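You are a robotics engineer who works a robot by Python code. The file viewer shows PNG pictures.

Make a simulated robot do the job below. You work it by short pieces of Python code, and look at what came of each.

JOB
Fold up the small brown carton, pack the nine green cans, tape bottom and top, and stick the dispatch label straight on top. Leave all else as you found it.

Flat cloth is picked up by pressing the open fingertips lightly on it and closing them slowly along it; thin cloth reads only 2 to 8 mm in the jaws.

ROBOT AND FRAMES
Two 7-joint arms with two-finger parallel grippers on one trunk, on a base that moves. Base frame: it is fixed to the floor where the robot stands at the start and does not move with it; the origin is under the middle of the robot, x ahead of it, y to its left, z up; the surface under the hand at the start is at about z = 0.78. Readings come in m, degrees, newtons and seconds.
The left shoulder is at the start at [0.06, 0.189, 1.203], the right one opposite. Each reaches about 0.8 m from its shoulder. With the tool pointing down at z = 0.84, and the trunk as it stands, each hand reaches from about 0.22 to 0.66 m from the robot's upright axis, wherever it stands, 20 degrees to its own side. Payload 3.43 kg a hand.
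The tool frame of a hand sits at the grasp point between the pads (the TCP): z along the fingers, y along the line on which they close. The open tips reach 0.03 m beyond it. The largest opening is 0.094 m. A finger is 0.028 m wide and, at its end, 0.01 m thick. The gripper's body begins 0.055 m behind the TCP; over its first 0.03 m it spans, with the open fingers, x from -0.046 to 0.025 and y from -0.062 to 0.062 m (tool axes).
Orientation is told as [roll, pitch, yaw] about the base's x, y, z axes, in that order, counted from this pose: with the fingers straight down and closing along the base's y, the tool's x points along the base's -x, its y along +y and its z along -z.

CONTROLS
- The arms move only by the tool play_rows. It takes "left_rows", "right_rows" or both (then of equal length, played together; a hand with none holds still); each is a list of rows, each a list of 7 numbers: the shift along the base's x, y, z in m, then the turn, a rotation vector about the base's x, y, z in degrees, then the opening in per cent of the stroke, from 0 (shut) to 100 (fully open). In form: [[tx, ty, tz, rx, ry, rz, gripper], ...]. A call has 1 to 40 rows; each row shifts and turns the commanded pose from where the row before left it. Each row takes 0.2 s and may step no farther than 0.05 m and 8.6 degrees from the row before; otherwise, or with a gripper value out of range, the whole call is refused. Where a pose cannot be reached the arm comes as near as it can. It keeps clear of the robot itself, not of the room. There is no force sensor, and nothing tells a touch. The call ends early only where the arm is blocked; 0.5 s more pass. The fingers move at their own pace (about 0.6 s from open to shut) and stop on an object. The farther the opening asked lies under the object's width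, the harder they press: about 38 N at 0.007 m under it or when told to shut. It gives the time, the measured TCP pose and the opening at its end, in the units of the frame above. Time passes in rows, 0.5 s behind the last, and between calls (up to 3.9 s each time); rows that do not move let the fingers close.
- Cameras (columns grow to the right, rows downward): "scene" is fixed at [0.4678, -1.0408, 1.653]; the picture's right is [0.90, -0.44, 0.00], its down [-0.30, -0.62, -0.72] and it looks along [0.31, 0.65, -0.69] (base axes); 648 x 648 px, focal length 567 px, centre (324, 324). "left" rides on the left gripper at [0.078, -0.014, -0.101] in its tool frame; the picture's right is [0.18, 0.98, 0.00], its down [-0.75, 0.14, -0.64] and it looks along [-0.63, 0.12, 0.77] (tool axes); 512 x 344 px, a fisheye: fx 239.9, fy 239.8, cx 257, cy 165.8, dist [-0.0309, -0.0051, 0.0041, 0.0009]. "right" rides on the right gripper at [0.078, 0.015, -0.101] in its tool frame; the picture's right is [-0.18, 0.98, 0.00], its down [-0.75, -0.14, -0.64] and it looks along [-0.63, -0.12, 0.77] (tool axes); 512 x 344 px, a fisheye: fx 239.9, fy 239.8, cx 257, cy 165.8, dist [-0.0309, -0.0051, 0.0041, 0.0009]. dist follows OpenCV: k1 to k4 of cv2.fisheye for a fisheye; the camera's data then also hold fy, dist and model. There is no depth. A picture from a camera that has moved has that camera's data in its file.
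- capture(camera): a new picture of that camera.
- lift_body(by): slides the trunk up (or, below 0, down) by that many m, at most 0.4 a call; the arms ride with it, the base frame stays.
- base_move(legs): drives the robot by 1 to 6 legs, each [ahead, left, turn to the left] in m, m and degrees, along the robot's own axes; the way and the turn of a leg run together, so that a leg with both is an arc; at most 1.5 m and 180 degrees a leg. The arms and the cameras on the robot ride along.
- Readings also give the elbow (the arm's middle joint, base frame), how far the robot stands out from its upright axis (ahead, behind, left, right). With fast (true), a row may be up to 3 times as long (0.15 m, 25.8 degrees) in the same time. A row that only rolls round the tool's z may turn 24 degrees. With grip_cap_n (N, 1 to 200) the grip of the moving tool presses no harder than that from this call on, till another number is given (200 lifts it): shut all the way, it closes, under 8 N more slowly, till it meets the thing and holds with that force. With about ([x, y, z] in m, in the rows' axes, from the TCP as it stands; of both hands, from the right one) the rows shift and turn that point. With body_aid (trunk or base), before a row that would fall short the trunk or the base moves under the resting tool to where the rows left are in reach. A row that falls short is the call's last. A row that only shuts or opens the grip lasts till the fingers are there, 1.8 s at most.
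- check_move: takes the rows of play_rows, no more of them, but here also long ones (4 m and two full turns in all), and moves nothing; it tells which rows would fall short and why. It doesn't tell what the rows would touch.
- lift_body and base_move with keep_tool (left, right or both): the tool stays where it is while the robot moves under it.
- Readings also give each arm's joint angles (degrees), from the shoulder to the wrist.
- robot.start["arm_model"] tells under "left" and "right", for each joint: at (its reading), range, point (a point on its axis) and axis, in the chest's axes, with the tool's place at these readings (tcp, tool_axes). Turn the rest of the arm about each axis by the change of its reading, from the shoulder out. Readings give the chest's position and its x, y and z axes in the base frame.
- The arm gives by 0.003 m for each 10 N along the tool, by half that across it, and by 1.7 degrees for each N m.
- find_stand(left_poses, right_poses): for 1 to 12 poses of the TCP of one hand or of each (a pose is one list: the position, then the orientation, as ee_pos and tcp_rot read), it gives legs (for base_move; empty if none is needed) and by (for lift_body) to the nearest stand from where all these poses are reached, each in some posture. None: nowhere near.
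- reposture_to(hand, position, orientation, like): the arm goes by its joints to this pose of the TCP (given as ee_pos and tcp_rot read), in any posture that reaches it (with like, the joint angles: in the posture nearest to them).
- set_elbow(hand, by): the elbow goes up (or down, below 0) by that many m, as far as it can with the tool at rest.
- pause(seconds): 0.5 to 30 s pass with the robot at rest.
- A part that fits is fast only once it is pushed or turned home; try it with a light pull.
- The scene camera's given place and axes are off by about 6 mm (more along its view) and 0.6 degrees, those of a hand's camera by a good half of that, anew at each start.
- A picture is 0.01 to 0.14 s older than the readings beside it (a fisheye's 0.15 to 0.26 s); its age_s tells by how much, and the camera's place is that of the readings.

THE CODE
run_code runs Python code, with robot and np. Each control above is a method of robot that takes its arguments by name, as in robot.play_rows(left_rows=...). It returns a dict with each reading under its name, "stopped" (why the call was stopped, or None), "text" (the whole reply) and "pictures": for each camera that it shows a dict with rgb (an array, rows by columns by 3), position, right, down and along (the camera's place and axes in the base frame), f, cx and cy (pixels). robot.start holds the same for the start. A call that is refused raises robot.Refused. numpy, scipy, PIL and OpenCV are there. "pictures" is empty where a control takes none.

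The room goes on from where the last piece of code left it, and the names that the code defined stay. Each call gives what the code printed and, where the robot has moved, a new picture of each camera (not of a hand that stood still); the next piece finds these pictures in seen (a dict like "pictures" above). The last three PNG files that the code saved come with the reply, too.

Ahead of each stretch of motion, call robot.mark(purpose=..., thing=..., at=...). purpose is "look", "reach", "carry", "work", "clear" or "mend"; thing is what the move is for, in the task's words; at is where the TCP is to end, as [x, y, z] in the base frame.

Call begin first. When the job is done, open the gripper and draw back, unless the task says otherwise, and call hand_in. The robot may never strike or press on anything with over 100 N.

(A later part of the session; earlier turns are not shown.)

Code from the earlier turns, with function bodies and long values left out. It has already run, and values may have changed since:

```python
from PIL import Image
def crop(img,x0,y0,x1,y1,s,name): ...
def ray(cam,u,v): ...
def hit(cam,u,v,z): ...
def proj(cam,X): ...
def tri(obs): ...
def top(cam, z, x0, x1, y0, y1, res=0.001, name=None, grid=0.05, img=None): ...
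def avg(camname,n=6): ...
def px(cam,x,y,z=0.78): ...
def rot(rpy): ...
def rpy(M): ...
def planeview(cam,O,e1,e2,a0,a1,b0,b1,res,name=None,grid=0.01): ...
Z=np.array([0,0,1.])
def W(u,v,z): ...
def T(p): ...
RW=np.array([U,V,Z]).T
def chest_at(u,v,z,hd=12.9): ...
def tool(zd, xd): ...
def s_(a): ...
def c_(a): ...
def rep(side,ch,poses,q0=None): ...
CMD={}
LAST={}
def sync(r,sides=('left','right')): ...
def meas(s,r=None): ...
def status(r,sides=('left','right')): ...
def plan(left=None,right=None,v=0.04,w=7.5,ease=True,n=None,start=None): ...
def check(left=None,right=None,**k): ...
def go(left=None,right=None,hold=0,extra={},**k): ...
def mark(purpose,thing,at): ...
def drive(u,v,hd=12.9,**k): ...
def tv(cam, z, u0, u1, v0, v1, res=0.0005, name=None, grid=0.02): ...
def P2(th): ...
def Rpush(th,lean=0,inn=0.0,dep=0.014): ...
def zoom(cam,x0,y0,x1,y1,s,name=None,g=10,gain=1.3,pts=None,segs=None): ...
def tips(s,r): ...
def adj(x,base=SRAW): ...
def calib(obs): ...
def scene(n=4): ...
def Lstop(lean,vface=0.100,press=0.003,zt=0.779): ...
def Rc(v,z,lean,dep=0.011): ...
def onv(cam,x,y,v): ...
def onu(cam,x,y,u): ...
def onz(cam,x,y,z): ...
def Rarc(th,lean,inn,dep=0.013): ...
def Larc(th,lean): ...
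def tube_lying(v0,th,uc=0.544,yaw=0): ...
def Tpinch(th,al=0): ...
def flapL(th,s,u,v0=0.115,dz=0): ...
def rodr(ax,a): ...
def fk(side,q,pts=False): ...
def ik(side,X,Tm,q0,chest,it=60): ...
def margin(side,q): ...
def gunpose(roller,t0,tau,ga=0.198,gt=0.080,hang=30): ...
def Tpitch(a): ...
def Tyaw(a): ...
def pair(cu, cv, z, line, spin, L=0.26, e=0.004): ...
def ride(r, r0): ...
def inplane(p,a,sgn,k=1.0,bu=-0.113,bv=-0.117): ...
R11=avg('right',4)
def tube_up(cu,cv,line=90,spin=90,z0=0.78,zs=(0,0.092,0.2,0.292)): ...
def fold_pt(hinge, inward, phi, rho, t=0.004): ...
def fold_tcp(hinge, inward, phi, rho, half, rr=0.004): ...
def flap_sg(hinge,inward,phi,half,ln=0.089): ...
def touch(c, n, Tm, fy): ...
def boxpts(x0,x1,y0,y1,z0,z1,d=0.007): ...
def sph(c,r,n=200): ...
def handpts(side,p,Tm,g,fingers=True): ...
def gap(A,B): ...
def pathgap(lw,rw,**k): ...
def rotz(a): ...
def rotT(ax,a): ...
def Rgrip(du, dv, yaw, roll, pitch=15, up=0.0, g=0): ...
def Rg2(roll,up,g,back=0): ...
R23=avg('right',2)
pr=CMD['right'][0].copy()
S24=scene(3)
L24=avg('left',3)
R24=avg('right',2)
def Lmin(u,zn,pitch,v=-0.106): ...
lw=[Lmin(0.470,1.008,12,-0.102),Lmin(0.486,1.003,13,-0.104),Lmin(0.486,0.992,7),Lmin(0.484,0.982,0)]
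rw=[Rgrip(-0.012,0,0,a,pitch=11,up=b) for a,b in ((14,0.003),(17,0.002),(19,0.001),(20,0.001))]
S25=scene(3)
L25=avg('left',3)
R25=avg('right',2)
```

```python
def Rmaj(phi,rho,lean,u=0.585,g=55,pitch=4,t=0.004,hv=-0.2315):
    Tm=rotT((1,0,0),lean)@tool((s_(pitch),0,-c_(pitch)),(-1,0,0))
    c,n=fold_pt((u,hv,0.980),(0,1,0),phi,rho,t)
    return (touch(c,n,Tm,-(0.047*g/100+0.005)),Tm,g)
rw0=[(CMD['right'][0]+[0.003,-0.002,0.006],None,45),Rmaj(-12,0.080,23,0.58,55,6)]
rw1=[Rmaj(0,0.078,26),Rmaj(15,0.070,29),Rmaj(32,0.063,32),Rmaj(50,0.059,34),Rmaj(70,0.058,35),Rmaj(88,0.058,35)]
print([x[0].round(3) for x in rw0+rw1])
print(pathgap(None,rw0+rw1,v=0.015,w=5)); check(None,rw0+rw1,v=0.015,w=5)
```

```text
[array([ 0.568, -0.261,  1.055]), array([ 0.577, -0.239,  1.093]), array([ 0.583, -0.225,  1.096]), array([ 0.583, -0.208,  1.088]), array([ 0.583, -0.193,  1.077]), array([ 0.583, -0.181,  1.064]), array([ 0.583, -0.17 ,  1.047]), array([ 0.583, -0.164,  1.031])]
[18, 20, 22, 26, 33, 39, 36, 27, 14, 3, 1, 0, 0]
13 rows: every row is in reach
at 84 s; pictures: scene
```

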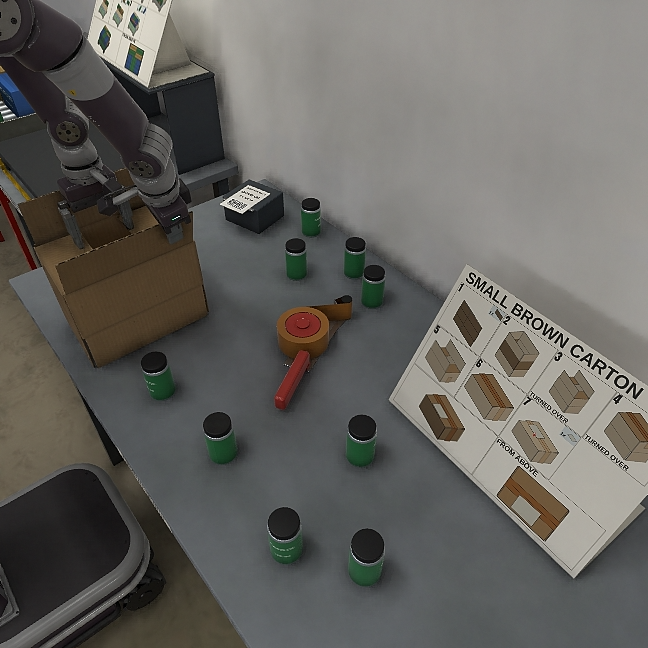

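```python
def Rmaj(phi,rho,lean,yaw=0,u=0.585,g=55,pitch=0,t=0.004,hv=-0.2315):
    Tm=rotT((1,0,0),lean)@rotT((0,1,0),-pitch)@Tyaw(yaw)
    c,n=fold_pt((u,hv,0.980),(0,1,0),phi,rho,t)
    return (touch(c,n,Tm,-(0.047*g/100+0.005)),Tm,g)
for yw,rho,ln in [(25,0.045,35),(35,0.048,33),(45,0.05,30)]:
    rw0=[(CMD['right'][0]+[0.003,-0.002,0.006],None,45),Rmaj(-12,0.080,22,0,0.58,60,6)]
    rw1=[Rmaj(0,0.078,25,yw*.2,g=65,pitch=4),Rmaj(15,0.070,27,yw*.4,0.588,g=70),Rmaj(32,0.062,29,yw*.6,0.59,g=70),Rmaj(50,0.055,ln,yw*.8,0.592,g=70),Rmaj(70,rho,ln,yw,0.592,g=70),Rmaj(88,rho,ln,yw,0.592,g=70)]
    print(pathgap(None,rw0+rw1,v=0.015,w=5)); check(None,rw0+rw1,v=0.015,w=5)
    # clearance of the flap's free edge from the inner finger
    out=[]
    for (p,Tm,g),phi in zip(rw1,(0,15,32,50,70,88)):
        w_=0.047*g/100; F=np.array(p)+np.vstack([boxpts(-.014,.014,w_,w_+.01,0,.03,.003),boxpts(-.014,.014,w_,w_+.016,-.055,0,.003),boxpts(-.046,.026,-.056,.056,-.07,-.055,.005)])@Tm.T@RW
        d=np.array([0,s_(phi),c_(phi)]); fl=np.array([[uu,-0.2315,0.98]+d*rr_+0.004*np.array([0,-c_(phi),s_(phi)]) for uu in np.arange(0.5,0.612,0.004) for rr_ in np.arange(0.02,0.0911,0.0035)])
        out.append(int(gap(F,fl)*1000))
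    print('inner finger to flap',out)
```

```text
[18, 20, 22, 26, 32, 33, 30, 18, 10, 7, 11, 11, 9]
13 rows: every row is in reach
inner finger to flap [54, 49, 37, 26, 20, 36]
[18, 20, 22, 27, 31, 31, 28, 25, 15, 9, 8, 3, 0, 0]
14 rows: every row is in reach
inner finger to flap [53, 47, 33, 20, 15, 30]
[18, 20, 22, 27, 31, 30, 27, 23, 20, 14, 7, 2, 2, 1, 1, 1]
16 rows: every row is in reach
inner finger to flap [52, 44, 29, 13, 8, 23]
at 84 s; pictures: scene
```

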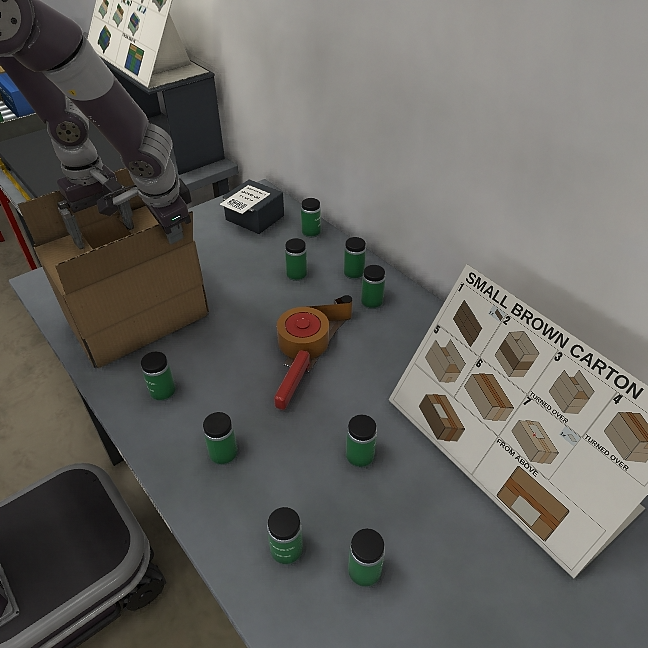

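```python
best=[]
for yw in (0,10,20):
  for g in (52,60):
    for ln in (32,40):
        p=Rmaj(55,0.05,ln,yw,0.592,g=g); best.append((int(1000*gap(handpts('left',*CMD['left']),handpts('right',*p))),yw,g,ln))
print(sorted(best)[::-1])
rw0=[(CMD['right'][0]+[0.003,-0.002,0.006],None,45),Rmaj(-12,0.080,22,0,0.58,55,6)]
rw1=[Rmaj(0,0.078,26,3,g=55,pitch=4),Rmaj(15,0.069,30,6,0.588,g=55),Rmaj(33,0.059,35,8,0.59,g=57),Rmaj(55,0.05,40,10,0.592,g=60)]
print(pathgap(None,rw0+rw1,v=0.015,w=5)); check(None,rw0+rw1,v=0.015,w=5)
```

```text
[(21, 20, 52, 40), (21, 10, 52, 40), (20, 20, 60, 40), (18, 10, 60, 40), (16, 20, 52, 32), (13, 20, 60, 32), (12, 0, 52, 40), (10, 0, 60, 40), (4, 10, 52, 32), (2, 10, 60, 32), (2, 0, 52, 32), (1, 0, 60, 32)]
[18, 20, 21, 24, 31, 35, 37, 35, 27, 19, 18]
11 rows: every row is in reach
at 84 s; pictures: scene
```

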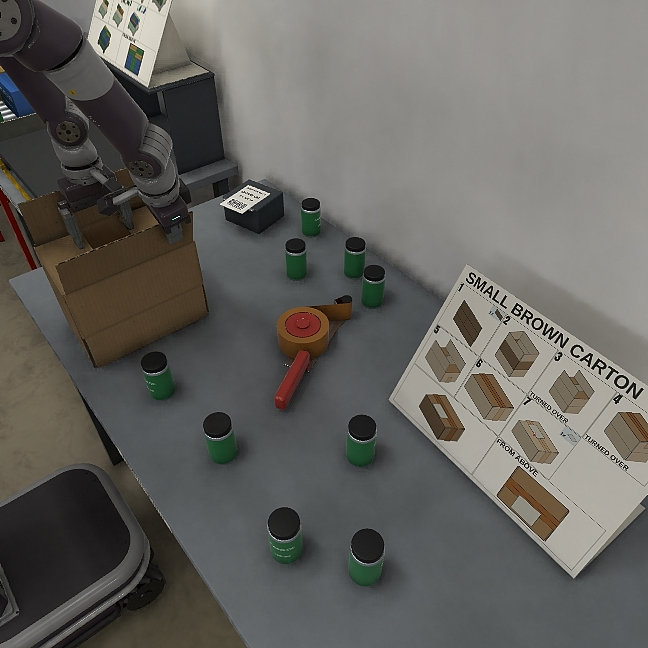

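```python
mark('work','small brown carton',rw1[-1][0])
r=go(None,rw0+rw1[:3],v=0.015,w=5)
S26=scene(3); L26=avg('left',3)
Image.fromarray(np.hstack([tv(L26,0.981,0.33,0.67,-0.28,0.0,0.0005),zoom(S26,0,150,240,377,3,g=20,segs=tube_up(0.48,-0.142))[:680]])).save('a.png')
```

```text
right uvz [ 0.5842 -0.1975  1.0787] err mm [-1.3 -1.5  4.5] deg [-0.  -0.   0.5] w 0.0542 q [-5, 41, 46, 56, 52, 46, -44]
t 86.3 base [ 0.073 -0.162] 12.7 chest z 1.3507
at 86 s; pictures: scene, right, a.png
```

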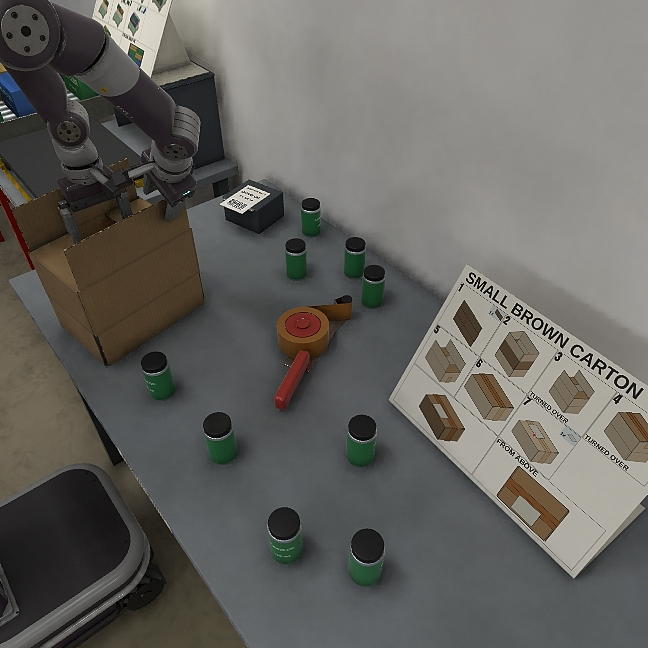

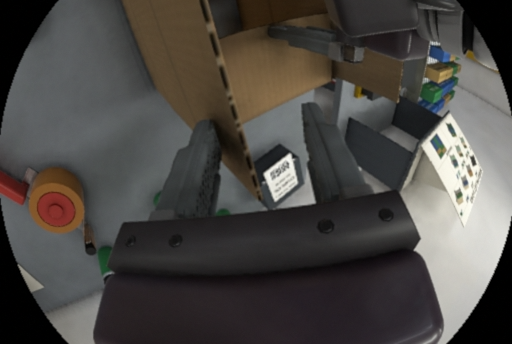

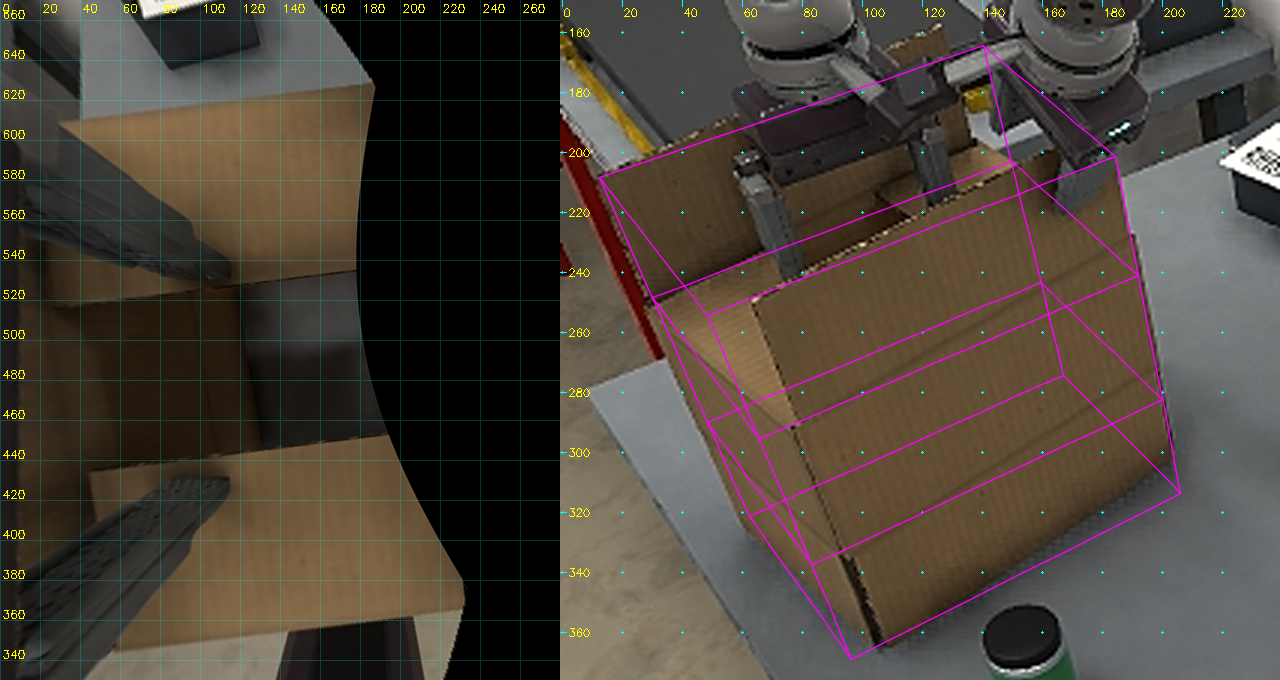

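```python
a=onz(S26,77,291,0.982); b=onz(S26,191,227,0.982); print(a,b,np.degrees(np.arctan2(b[1]-a[1],b[0]-a[0])))
def Tedge(lean,yaw): return rotT((1,0,0),lean)@Tyaw(yaw)
Te=Tedge(24,14)
tip=np.array([0.585,-0.216,1.088])
rw=[((0.586,-0.212,1.093),Tedge(31,10),55),((0.586,-0.226,1.118),Tedge(27,12),30),(tip-0.03*T(Te[:,2]),Te,0)]
print(pathgap(None,rw,v=0.02))
mark('mend','small brown carton',rw[-1][0])
r=go(None,rw,v=0.02,hold=1)
S27=scene(3); L27=avg('left',3); R27=avg('right',3)
Image.fromarray(np.hstack([tv(L27,0.981,0.33,0.67,-0.28,0.0,0.0005),zoom(S27,0,150,240,377,3,g=20)[:680]])).save('a.png')
zoom(R27,120,0,400,230,4,'b.png',g=20,gain=1.5)
```

```text
[ 0.3705 -0.2359  0.982 ] [ 0.6316 -0.1905  0.982 ] 9.863954778688848
[31, 38, 46, 49, 45]
right uvz [ 0.5836 -0.2283  1.1189] err mm [-1.4 -0.1  3.5] deg [0.4 0.1 0.1] w 0.0000 q [-5, 33, 44, 63, 36, 45, -36]
t 87.7 base [ 0.073 -0.162] 12.7 chest z 1.3507
at 88 s; pictures: scene, right, a.png, b.png
```

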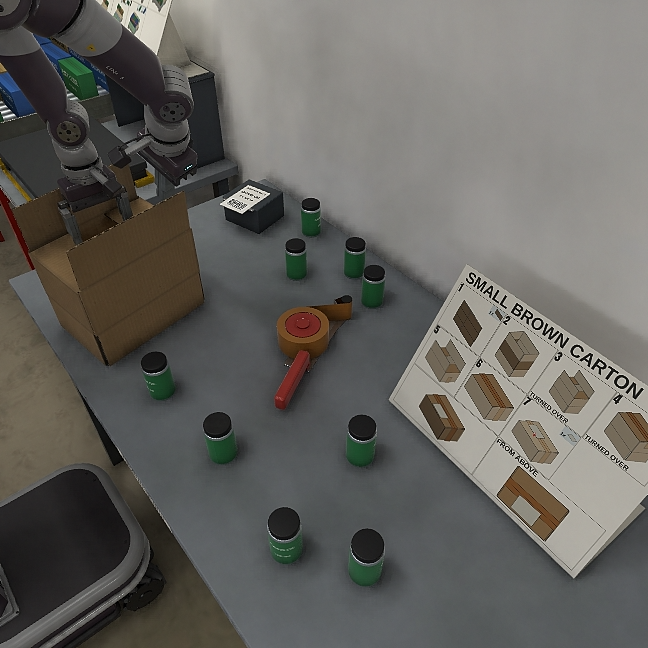

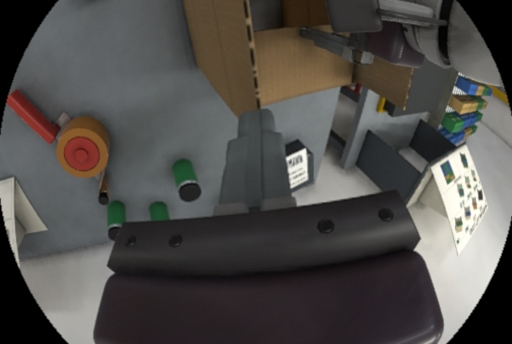

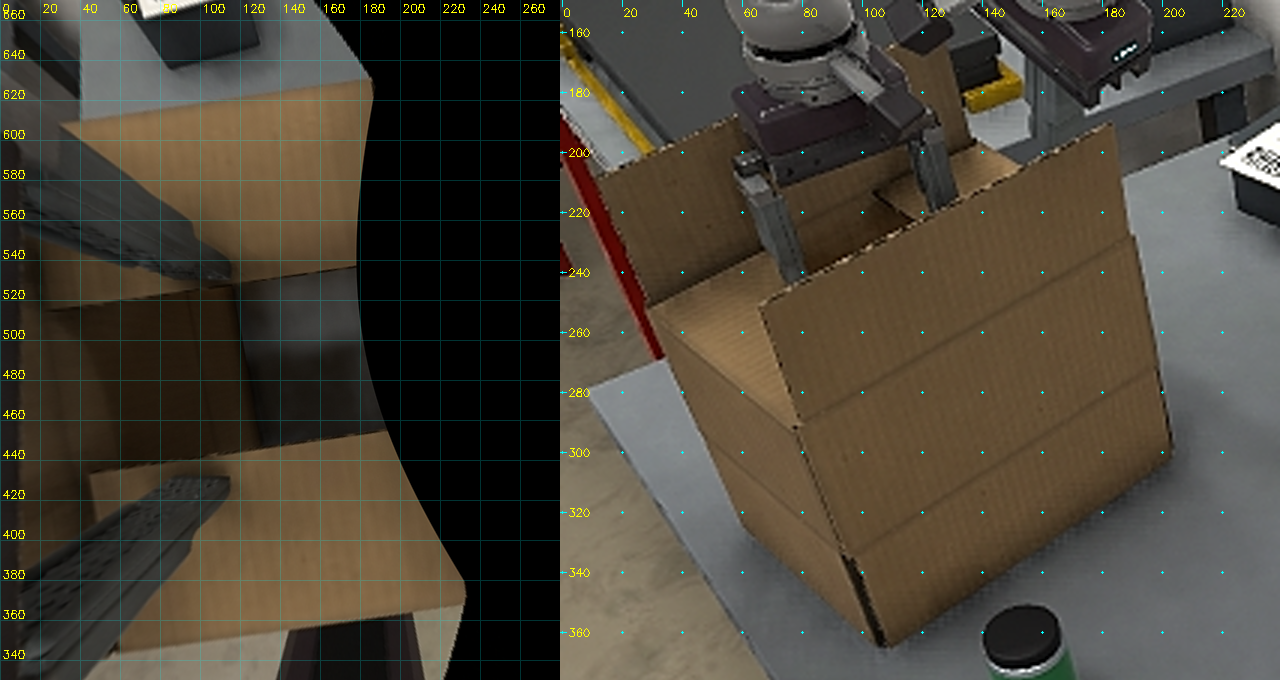

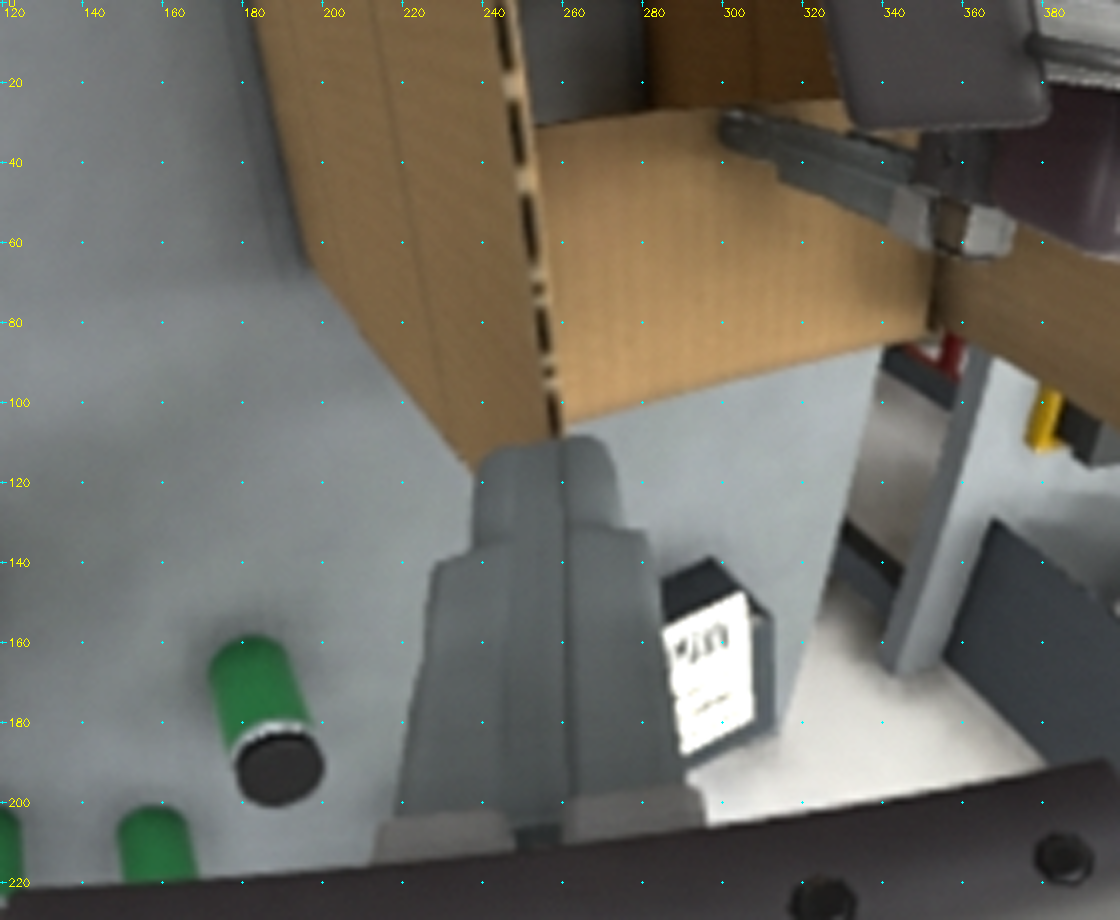

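```python
status(LAST['r'])
e0=onz(S27,66,249.5,1.073); e1=onz(S27,183,190,1.073); print(e0,e1,onz(R27,246,10,1.073),onz(R27,258,105,1.073))
h0=onz(S27,78.5,291,0.982); h1=onz(S27,190.5,227,0.982); print(h0,h1)
BY=np.degrees(np.arctan2(h1[1]-h0[1],h1[0]-h0[0])); bl=np.array([c_(BY),s_(BY),0]); bi=np.array([-s_(BY),c_(BY),0]); print(BY)
Hh=h0+bl*((0.590-h0[0])/bl[0])+bi*0.004; Hh[2]=0.981
DZ=-0.0035
def Redge(phi,inn,lean,yaw=14,rho=0.092):
    c,n=fold_pt(Hh,bi,phi,rho); Tm=rotz(BY)@rotT((1,0,0),lean)@Tyaw(yaw-BY)
    return (c-Z*inn-0.03*T(Tm[:,2])+[0,0,DZ],Tm,0)
rw=[Redge(-4,-0.004,24),Redge(-3,0.002,24),Redge(8,0.003,25),Redge(20,0.003,28,17),Redge(34,0.002,32,20,0.090),Redge(48,0.001,36,22,0.085)]
print([x[0].round(3) for x in rw]); print(pathgap(None,rw,v=0.012,w=4)); check(None,rw,v=0.012,w=4)
```

```text
left uvz [ 0.4825 -0.1032  1.0116] err mm [-1.5  2.8 -0.4] deg [ 0.2 -0.  -0.2] w 0.0940 q [-20, 37, 45, 81, -1, 17, 111]
right uvz [ 0.5836 -0.2283  1.1189] err mm [-1.4 -0.1  3.5] deg [0.4 0.1 0.1] w 0.0000 q [-5, 33, 44, 63, 36, 45, -36]
t 87.7 base [ 0.073 -0.162] 12.7 chest z 1.3507
[ 0.3781 -0.2391  1.073 ] [ 0.6271 -0.1963  1.073 ] [ 0.5079 -0.2197  1.073 ] [ 0.5737 -0.2075  1.073 ]
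[ 0.3726 -0.2376  0.982 ] [ 0.6308 -0.1898  0.982 ]
10.488298504650789
[array([ 0.593, -0.216,  1.1  ]), array([ 0.593, -0.214,  1.095]), array([ 0.59 , -0.197,  1.093]), array([ 0.587, -0.18 ,  1.089]), array([ 0.584, -0.163,  1.078]), array([ 0.581, -0.151,  1.061])]
[46, 47, 46, 43, 40, 35, 25, 15, 4, 1]
10 rows: every row is in reach
at 88 s; pictures: scene
```

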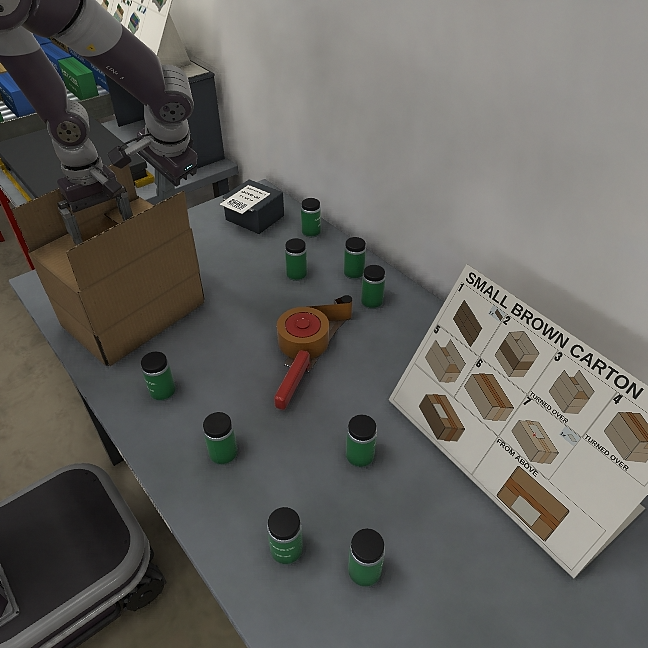

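```python
LP=handpts('left',*meas('left'),100); out=[]
for uu in (0.595,0.61):
  Hh=h0+bl*((uu-h0[0])/bl[0])+bi*0.004; Hh[2]=0.981
  for yw in (10,25,40,60,80,100):
    for ln in (25,32,40):
        p=Redge(47,0.001,ln,yw,0.08); q,e1,e2=ik('right',W(*p[0]),p[1],LAST['r']['right_joint angles'],chest_at(0.073,-0.162,1.35))
        out.append((int(1000*gap(LP,handpts('right',*p))),uu,yw,ln,round(e1),round(q[5])))
print(sorted(out)[::-1][:22])
```

```text
[(35, 0.61, 100, 40, 0, 53), (35, 0.61, 80, 40, 0, 53), (33, 0.61, 100, 32, 0, 50), (33, 0.61, 60, 40, 0, 53), (30, 0.61, 40, 40, 0, 53), (27, 0.61, 60, 32, 0, 50), (26, 0.61, 100, 25, 0, 47), (24, 0.61, 80, 32, 0, 50), (24, 0.595, 40, 40, 0, 52), (20, 0.595, 100, 40, 0, 53), (20, 0.595, 80, 40, 0, 52), (19, 0.61, 60, 25, 0, 46), (18, 0.61, 40, 32, 0, 49), (18, 0.595, 100, 32, 0, 49), (18, 0.595, 100, 25, 0, 45), (18, 0.595, 60, 40, 0, 52), (17, 0.595, 80, 32, 0, 48), (16, 0.595, 60, 32, 0, 48), (13, 0.61, 80, 25, 0, 46), (13, 0.61, 25, 40, 0, 53), (12, 0.595, 80, 25, 0, 44), (11, 0.595, 40, 32, 0, 48)]
at 88 s; pictures: none, as the robot has not moved
```

```python
Hh=h0+bl*((0.608-h0[0])/bl[0])+bi*0.004; Hh[2]=0.981
rw=[Redge(-4,-0.005,24,24),Redge(-3,0.002,24,28),Redge(8,0.003,25,31),Redge(20,0.003,28,34),Redge(34,0.002,33,38,0.090),Redge(48,0.001,38,42,0.084)]
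print(pathgap(None,rw,v=0.012,w=4)); rr=check(None,rw,v=0.012,w=4)
mark('work','small brown carton',rw[-1][0])
r=go(None,rw[:4],v=0.012,w=4)
S28=scene(3); L28=avg('left',3)
Image.fromarray(np.hstack([tv(L28,0.981,0.33,0.67,-0.28,0.0,0.0005),zoom(S28,0,150,240,377,3,g=20)[:680]])).save('a.png')
```

```text
[48, 54, 58, 56, 52, 48, 44, 36, 27, 22, 22, 22]
12 rows: every row is in reach
right uvz [ 0.6036 -0.177   1.0959] err mm [-1.2 -0.3  7.1] deg [0.4 0.  0.1] w 0.0000 q [-10, 46, 38, 50, 37, 53, -49]
t 89.7 base [ 0.073 -0.162] 12.7 chest z 1.3515
at 90 s; pictures: scene, right, a.png
```

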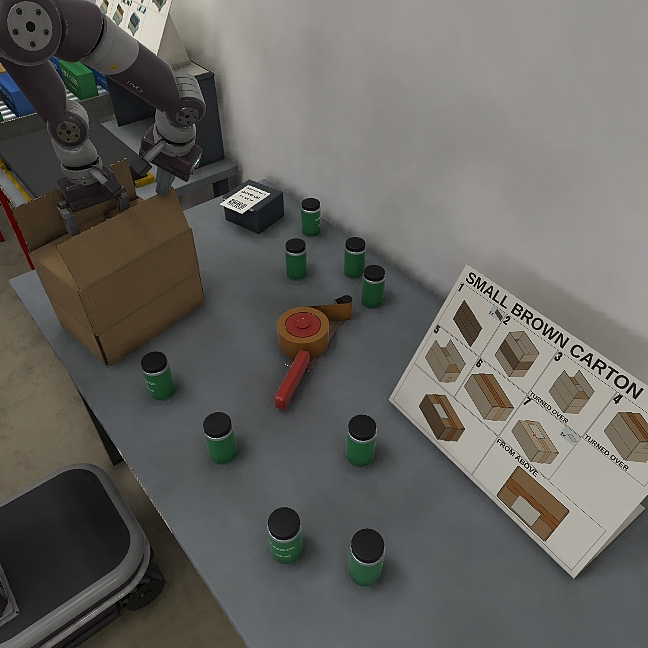

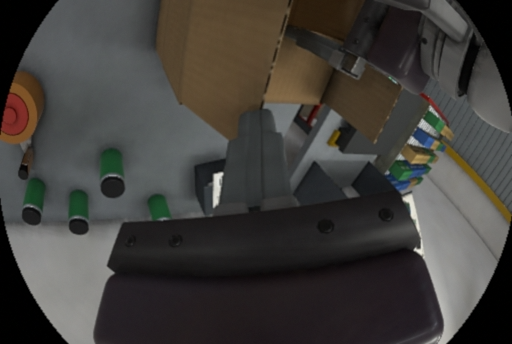

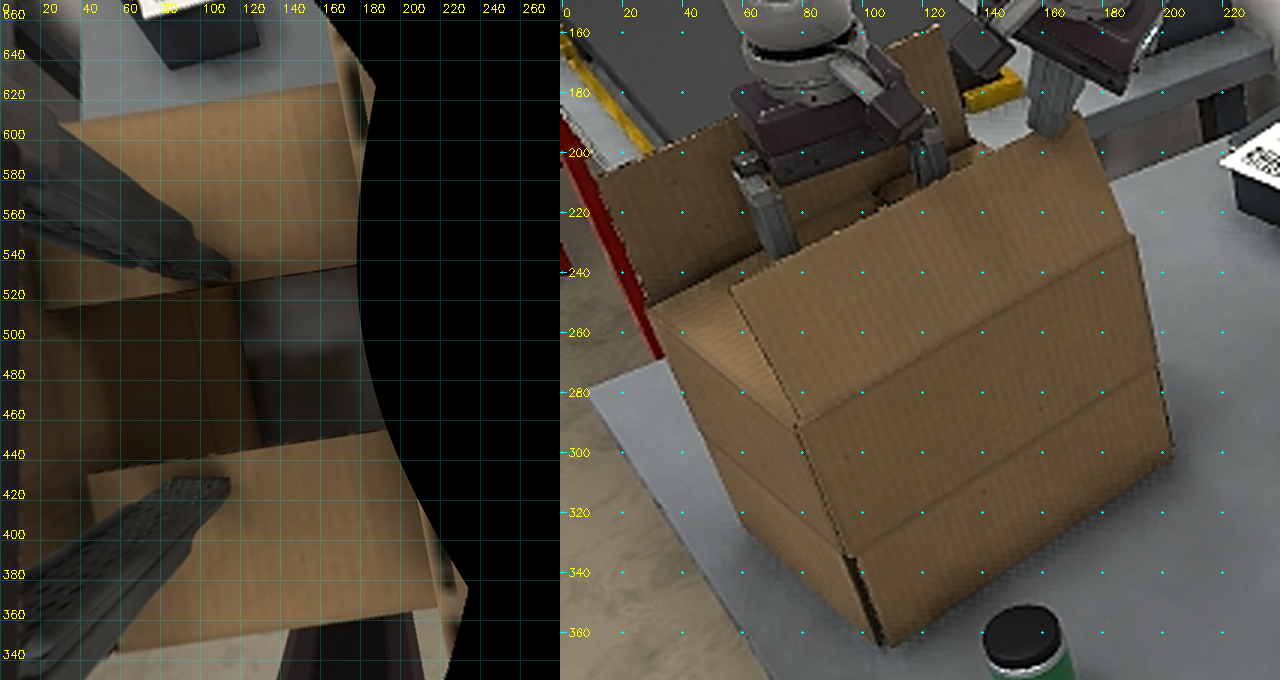

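```python
r=go(None,[Redge(34,0.001,32,38,0.089),Redge(50,0.0,37,42,0.082)],v=0.012,w=4)
S29=scene(3); L29=avg('left',3)
Image.fromarray(np.hstack([tv(L29,0.981,0.33,0.67,-0.28,0.0,0.0005),zoom(S29,0,150,240,377,3,g=20)[:680]])).save('a.png')
```

```text
right uvz [ 0.5979 -0.1488  1.0618] err mm [-1.7 -0.2  4.6] deg [0.5 0.1 0.3] w 0.0000 q [-10, 54, 40, 44, 48, 55, -66]
t 91.0 base [ 0.073 -0.162] 12.7 chest z 1.3496
at 91 s; pictures: scene, right, a.png
```

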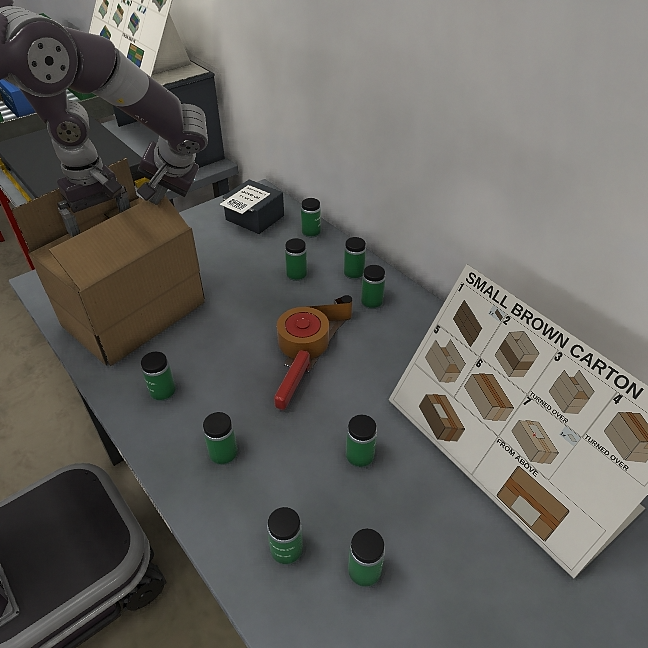

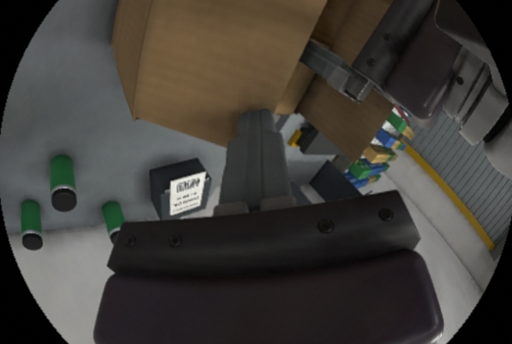

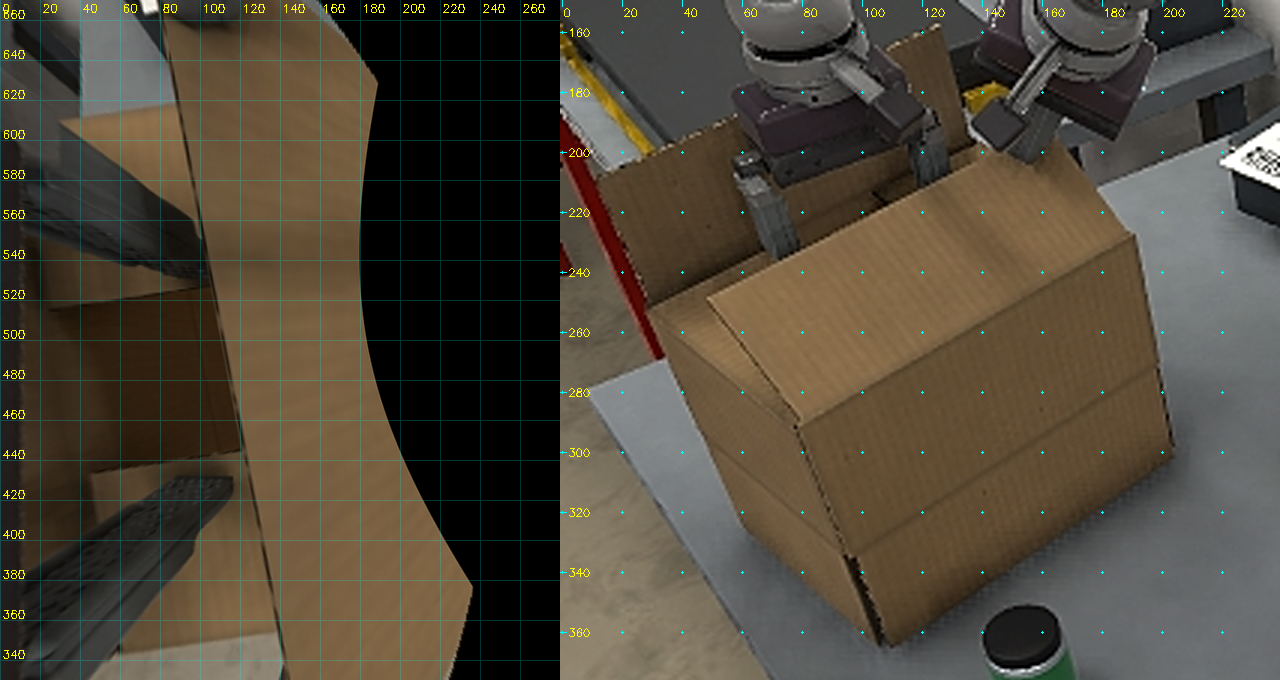

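```python
BC=(h0+h1)/2+0.0945*bi; BC[2]=0.981; print(BC)
def Rface(phi,rho,lean,yaw,along=0.098,inn=0.0):
    Hx=BC+bl*along-bi*0.0905; c,n=fold_pt(Hx,bi,phi,rho); Tm=rotz(BY)@rotT((1,0,0),lean)@Tyaw(yaw-BY)
    x,y,z=T(Tm[:,0]),T(Tm[:,1]),T(Tm[:,2]); rr=0.003
    d=(0.014-rr)*abs(x@n)+(0.010-rr)*abs(y@n)+rr
    return (c+n*(d-inn)-z*(0.03-rr)+[0,0,DZ],Tm,0)
def Ledge(phi,inn,lean,rho=0.092,along=-0.03,g=0):
    Hx=BC+bl*along+bi*0.0905; c,n=fold_pt(Hx,-bi,phi,rho); Tm=rotz(BY)@rotT((1,0,0),-lean)@Tyaw(0)
    return (c-Z*inn-0.03*T(Tm[:,2]),Tm,g)
print(Rface(55,0.082,37,42)[0],CMD['right'][0])
lw=[((0.483,-0.098,1.06),Tyaw(88),90),((0.478,-0.085,1.118),Tyaw(75),60),((0.455,-0.05,1.13),rotT((1,0,0),-6)@Tyaw(40),20),Ledge(-3,-0.016,12)]
rw=[(None,),Rface(60,0.079,35,42),Rface(75,0.074,30,42),Rface(89,0.068,24,42)]
print(pathgap(lw,rw)); rr=check(lw,rw)
```

```text
[ 0.48449772 -0.1207789   0.981     ]
[ 0.58883859 -0.14603534  1.05216546] [ 0.59959181 -0.14860261  1.05723183]
[23, 37, 47, 54, 64, 76, 87, 99, 107, 113, 120, 126, 130]
13 rows: every row is in reach
at 91 s; pictures: scene
```

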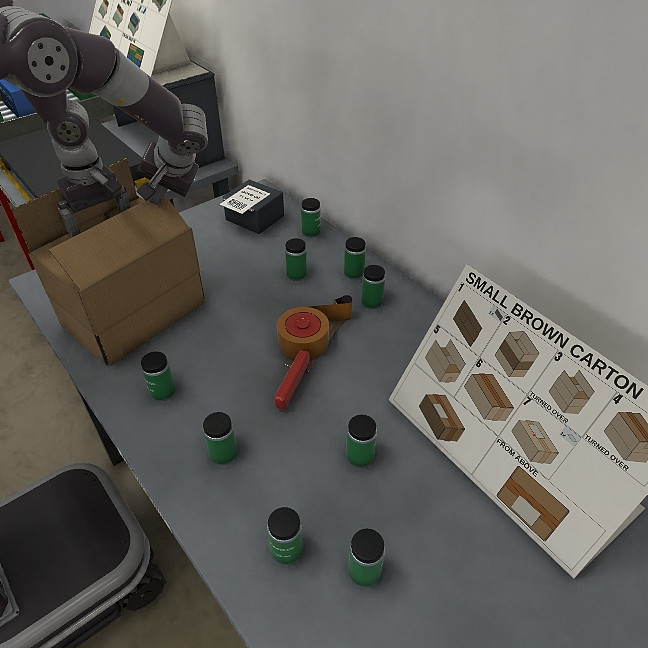

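```python
rw=[(None,),Rface(60,0.080,35,42,0.108),Rface(75,0.074,30,42,0.107),Rface(90,0.066,24,42,0.106)]
mark('work','small brown carton',rw[-1][0])
r=go(lw,rw)
S30=scene(3); L30=avg('left',3); R30=avg('right',2)
Image.fromarray(np.hstack([tv(L30,1.073,0.33,0.67,-0.16,0.1,0.0005),zoom(S30,0,150,240,377,3,g=20,segs=tube_up(BC[0],BC[1],90+BY,90+BY))[:680]])).save('a.png')
```

```text
left uvz [ 0.4363 -0.0207  1.1164] err mm [ 0.5  1.7 -1.6] deg [-0.3 -0.2  0.4] w 0.0000 q [-1, 0, 61, 96, 32, 23, -18]
right uvz [ 0.5943 -0.1344  1.0185] err mm [-0.9  2.   4.6] deg [ 0.2 -0.1  0.4] w 0.0000 q [-16, 58, 37, 44, 36, 45, -53]
t 94.6 base [ 0.073 -0.162] 12.7 chest z 1.3515
at 95 s; pictures: scene, right, left, a.png
```

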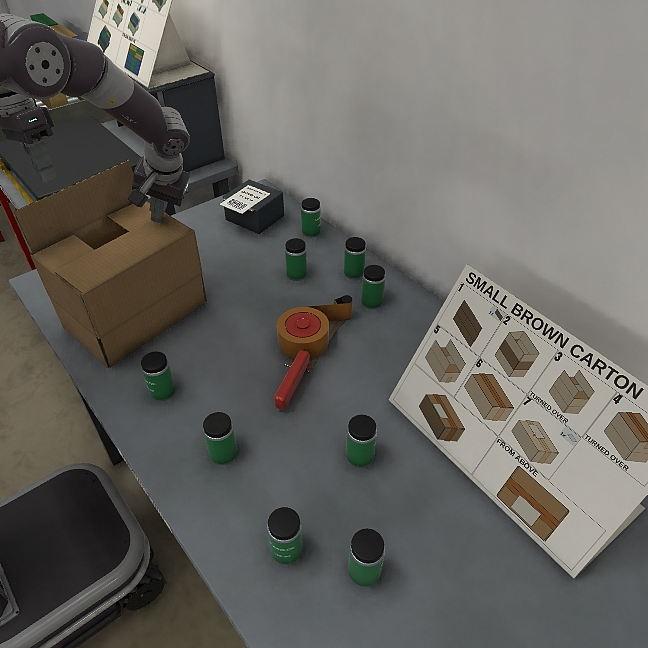

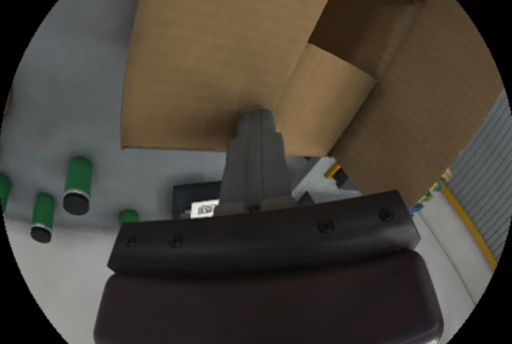

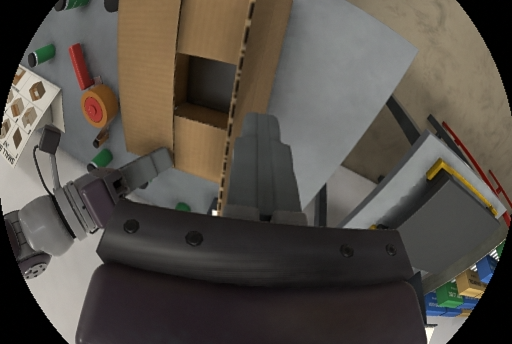

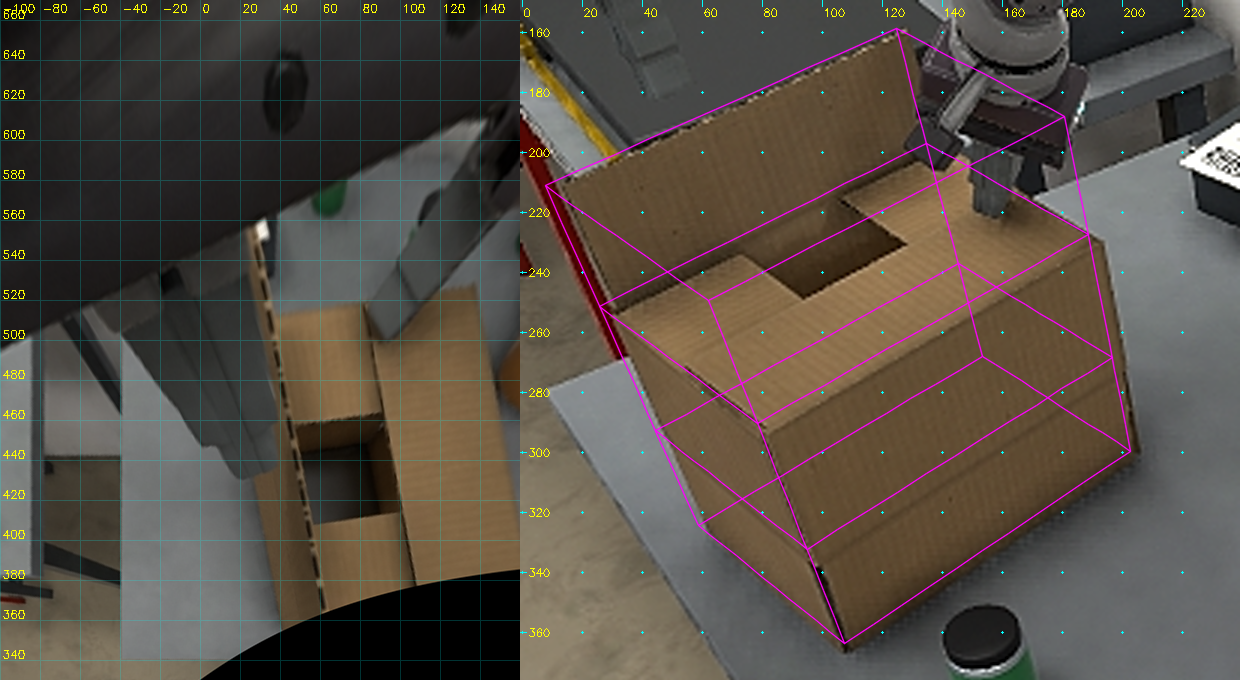

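```python
BC=BC-0.006*bi
def Lface(phi,rho,lean,along=-0.03,inn=0.0):
    Hx=BC+bl*along+bi*0.0905; c,n=fold_pt(Hx,-bi,phi,rho); Tm=rotz(BY)@rotT((1,0,0),-lean)@Tyaw(0)
    x,y,z=T(Tm[:,0]),T(Tm[:,1]),T(Tm[:,2]); rr=0.003
    d=(0.014-rr)*abs(x@n)+(0.010-rr)*abs(y@n)+rr
    return (c+n*(d-inn)-z*(0.03-rr),Tm,0)
lw=[Ledge(5,-0.004,12),Ledge(5,0.001,12),Ledge(18,0.002,12),Ledge(33,0.001,12,0.090),Ledge(48,0.0,11,0.086),Lface(64,0.080,8),Lface(78,0.077,4),Lface(89,0.074,0)]
pr=CMD['right'][0]
rw=[(pr,),(pr,),(pr-0.002*bi,),(pr-0.006*bi,),(pr-0.008*bi,),(pr-0.008*bi,),(pr-0.008*bi,),(pr-0.008*bi,)]
print([x[0].round(3) for x in lw]); print(pathgap(lw,rw,v=0.015,w=4)); rr=check(lw,rw,v=0.015,w=4)
mark('work','small brown carton',lw[-1][0])
r=go(lw,rw,v=0.015,w=4)
S31=scene(3); L31=avg('left',3); R31=avg('right',2)
Image.fromarray(np.hstack([tv(L31,0.985,0.33,0.67,-0.26,0.02,0.0005),zoom(S31,0,150,240,377,3,g=20,segs=tube_up(BC[0],BC[1],90+BY,90+BY,zs=(0,0.092,0.204)))[:680]])).save('a.png')
```

```text
[array([ 0.439, -0.041,  1.106]), array([ 0.439, -0.041,  1.101]), array([ 0.443, -0.061,  1.097]), array([ 0.447, -0.082,  1.087]), array([ 0.45 , -0.098,  1.071]), array([ 0.451, -0.106,  1.051]), array([ 0.453, -0.114,  1.032]), array([ 0.453, -0.116,  1.016])]
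[128, 118, 112, 100, 90, 82, 73, 66, 61, 53, 46, 45]
12 rows: every row is in reach
left uvz [ 0.4551 -0.1154  1.0168] err mm [2.1 0.4 0.4] deg [-0.3 -0.5  0.2] w 0.0000 q [-23, 36, 41, 91, 0, 12, 34]
right uvz [ 0.5949 -0.1444  1.0172] err mm [-1.8 -0.2  3.3] deg [0.2 0.  0.4] w 0.0000 q [-15, 58, 37, 44, 35, 45, -54]
t 97.3 base [ 0.073 -0.162] 12.7 chest z 1.3504
at 97 s; pictures: scene, right, left, a.png
```

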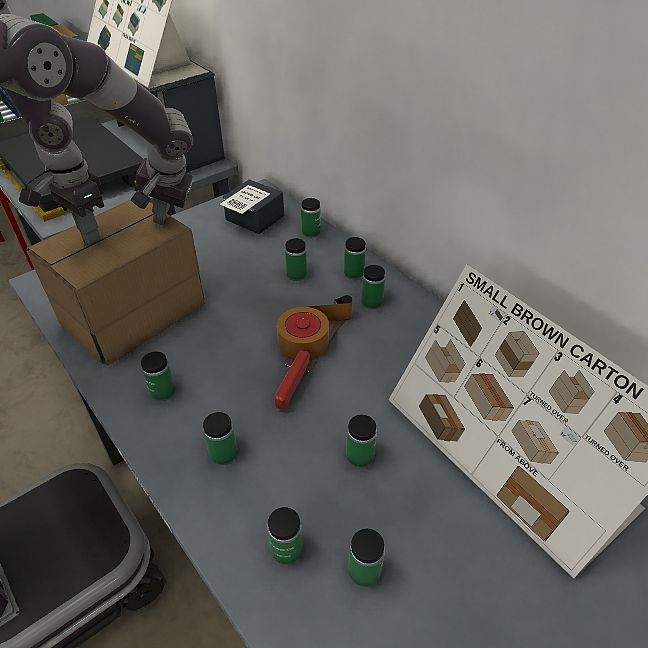

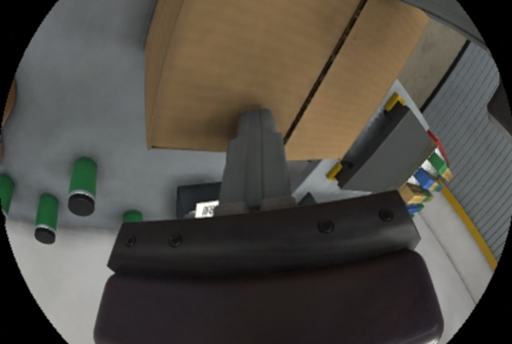

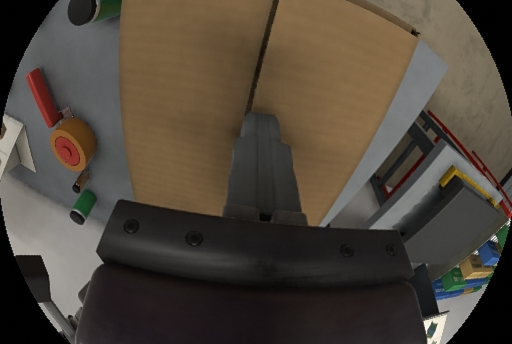

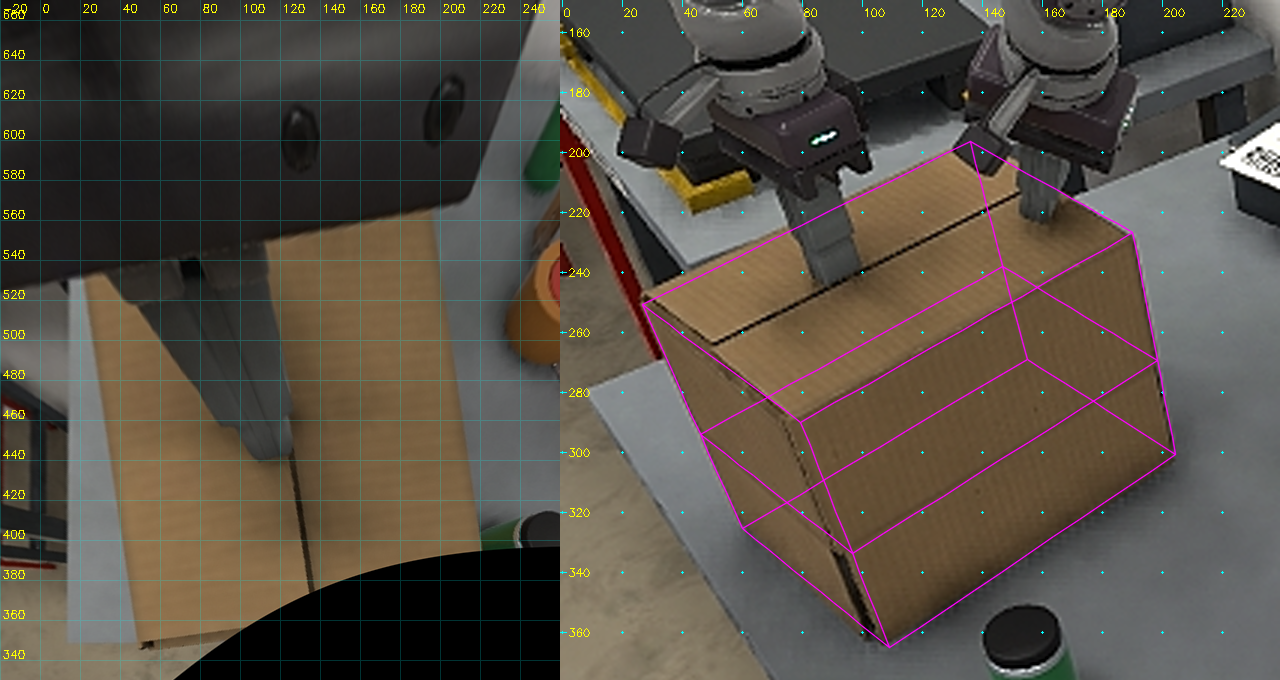

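```python
mark('work','small brown carton',(0.457,-0.124,1.011))
Tl=Tyaw(8)
r=go([((0.4545,-0.1245,1.0165),Tl,62),((0.4545,-0.1245,1.010),Tl,62)],None,n=5,ease=False)
S32=scene(3); L32=avg('left',3)
ims=[tv(c,0.835,0.52,0.87,-0.60,-0.36,0.0005) for c in (R11,R23,R27)]
Image.fromarray(np.clip(np.hstack(ims)*1.3,0,255).astype(np.uint8)).save('a.png')
Image.fromarray(np.hstack([tv(L32,0.985,0.33,0.67,-0.26,0.02,0.0005),zoom(S32,0,150,240,377,3,g=20)[:680]])).save('b.png')
```

```text
left uvz [ 0.4548 -0.124   1.0135] err mm [0.3 0.5 3.5] deg [-0.1 -0.3  0.5] w 0.0578 q [-25, 38, 40, 90, -1, 12, 35]
t 98.6 base [ 0.073 -0.162] 12.7 chest z 1.3511
at 99 s; pictures: scene, left, a.png, b.png
```

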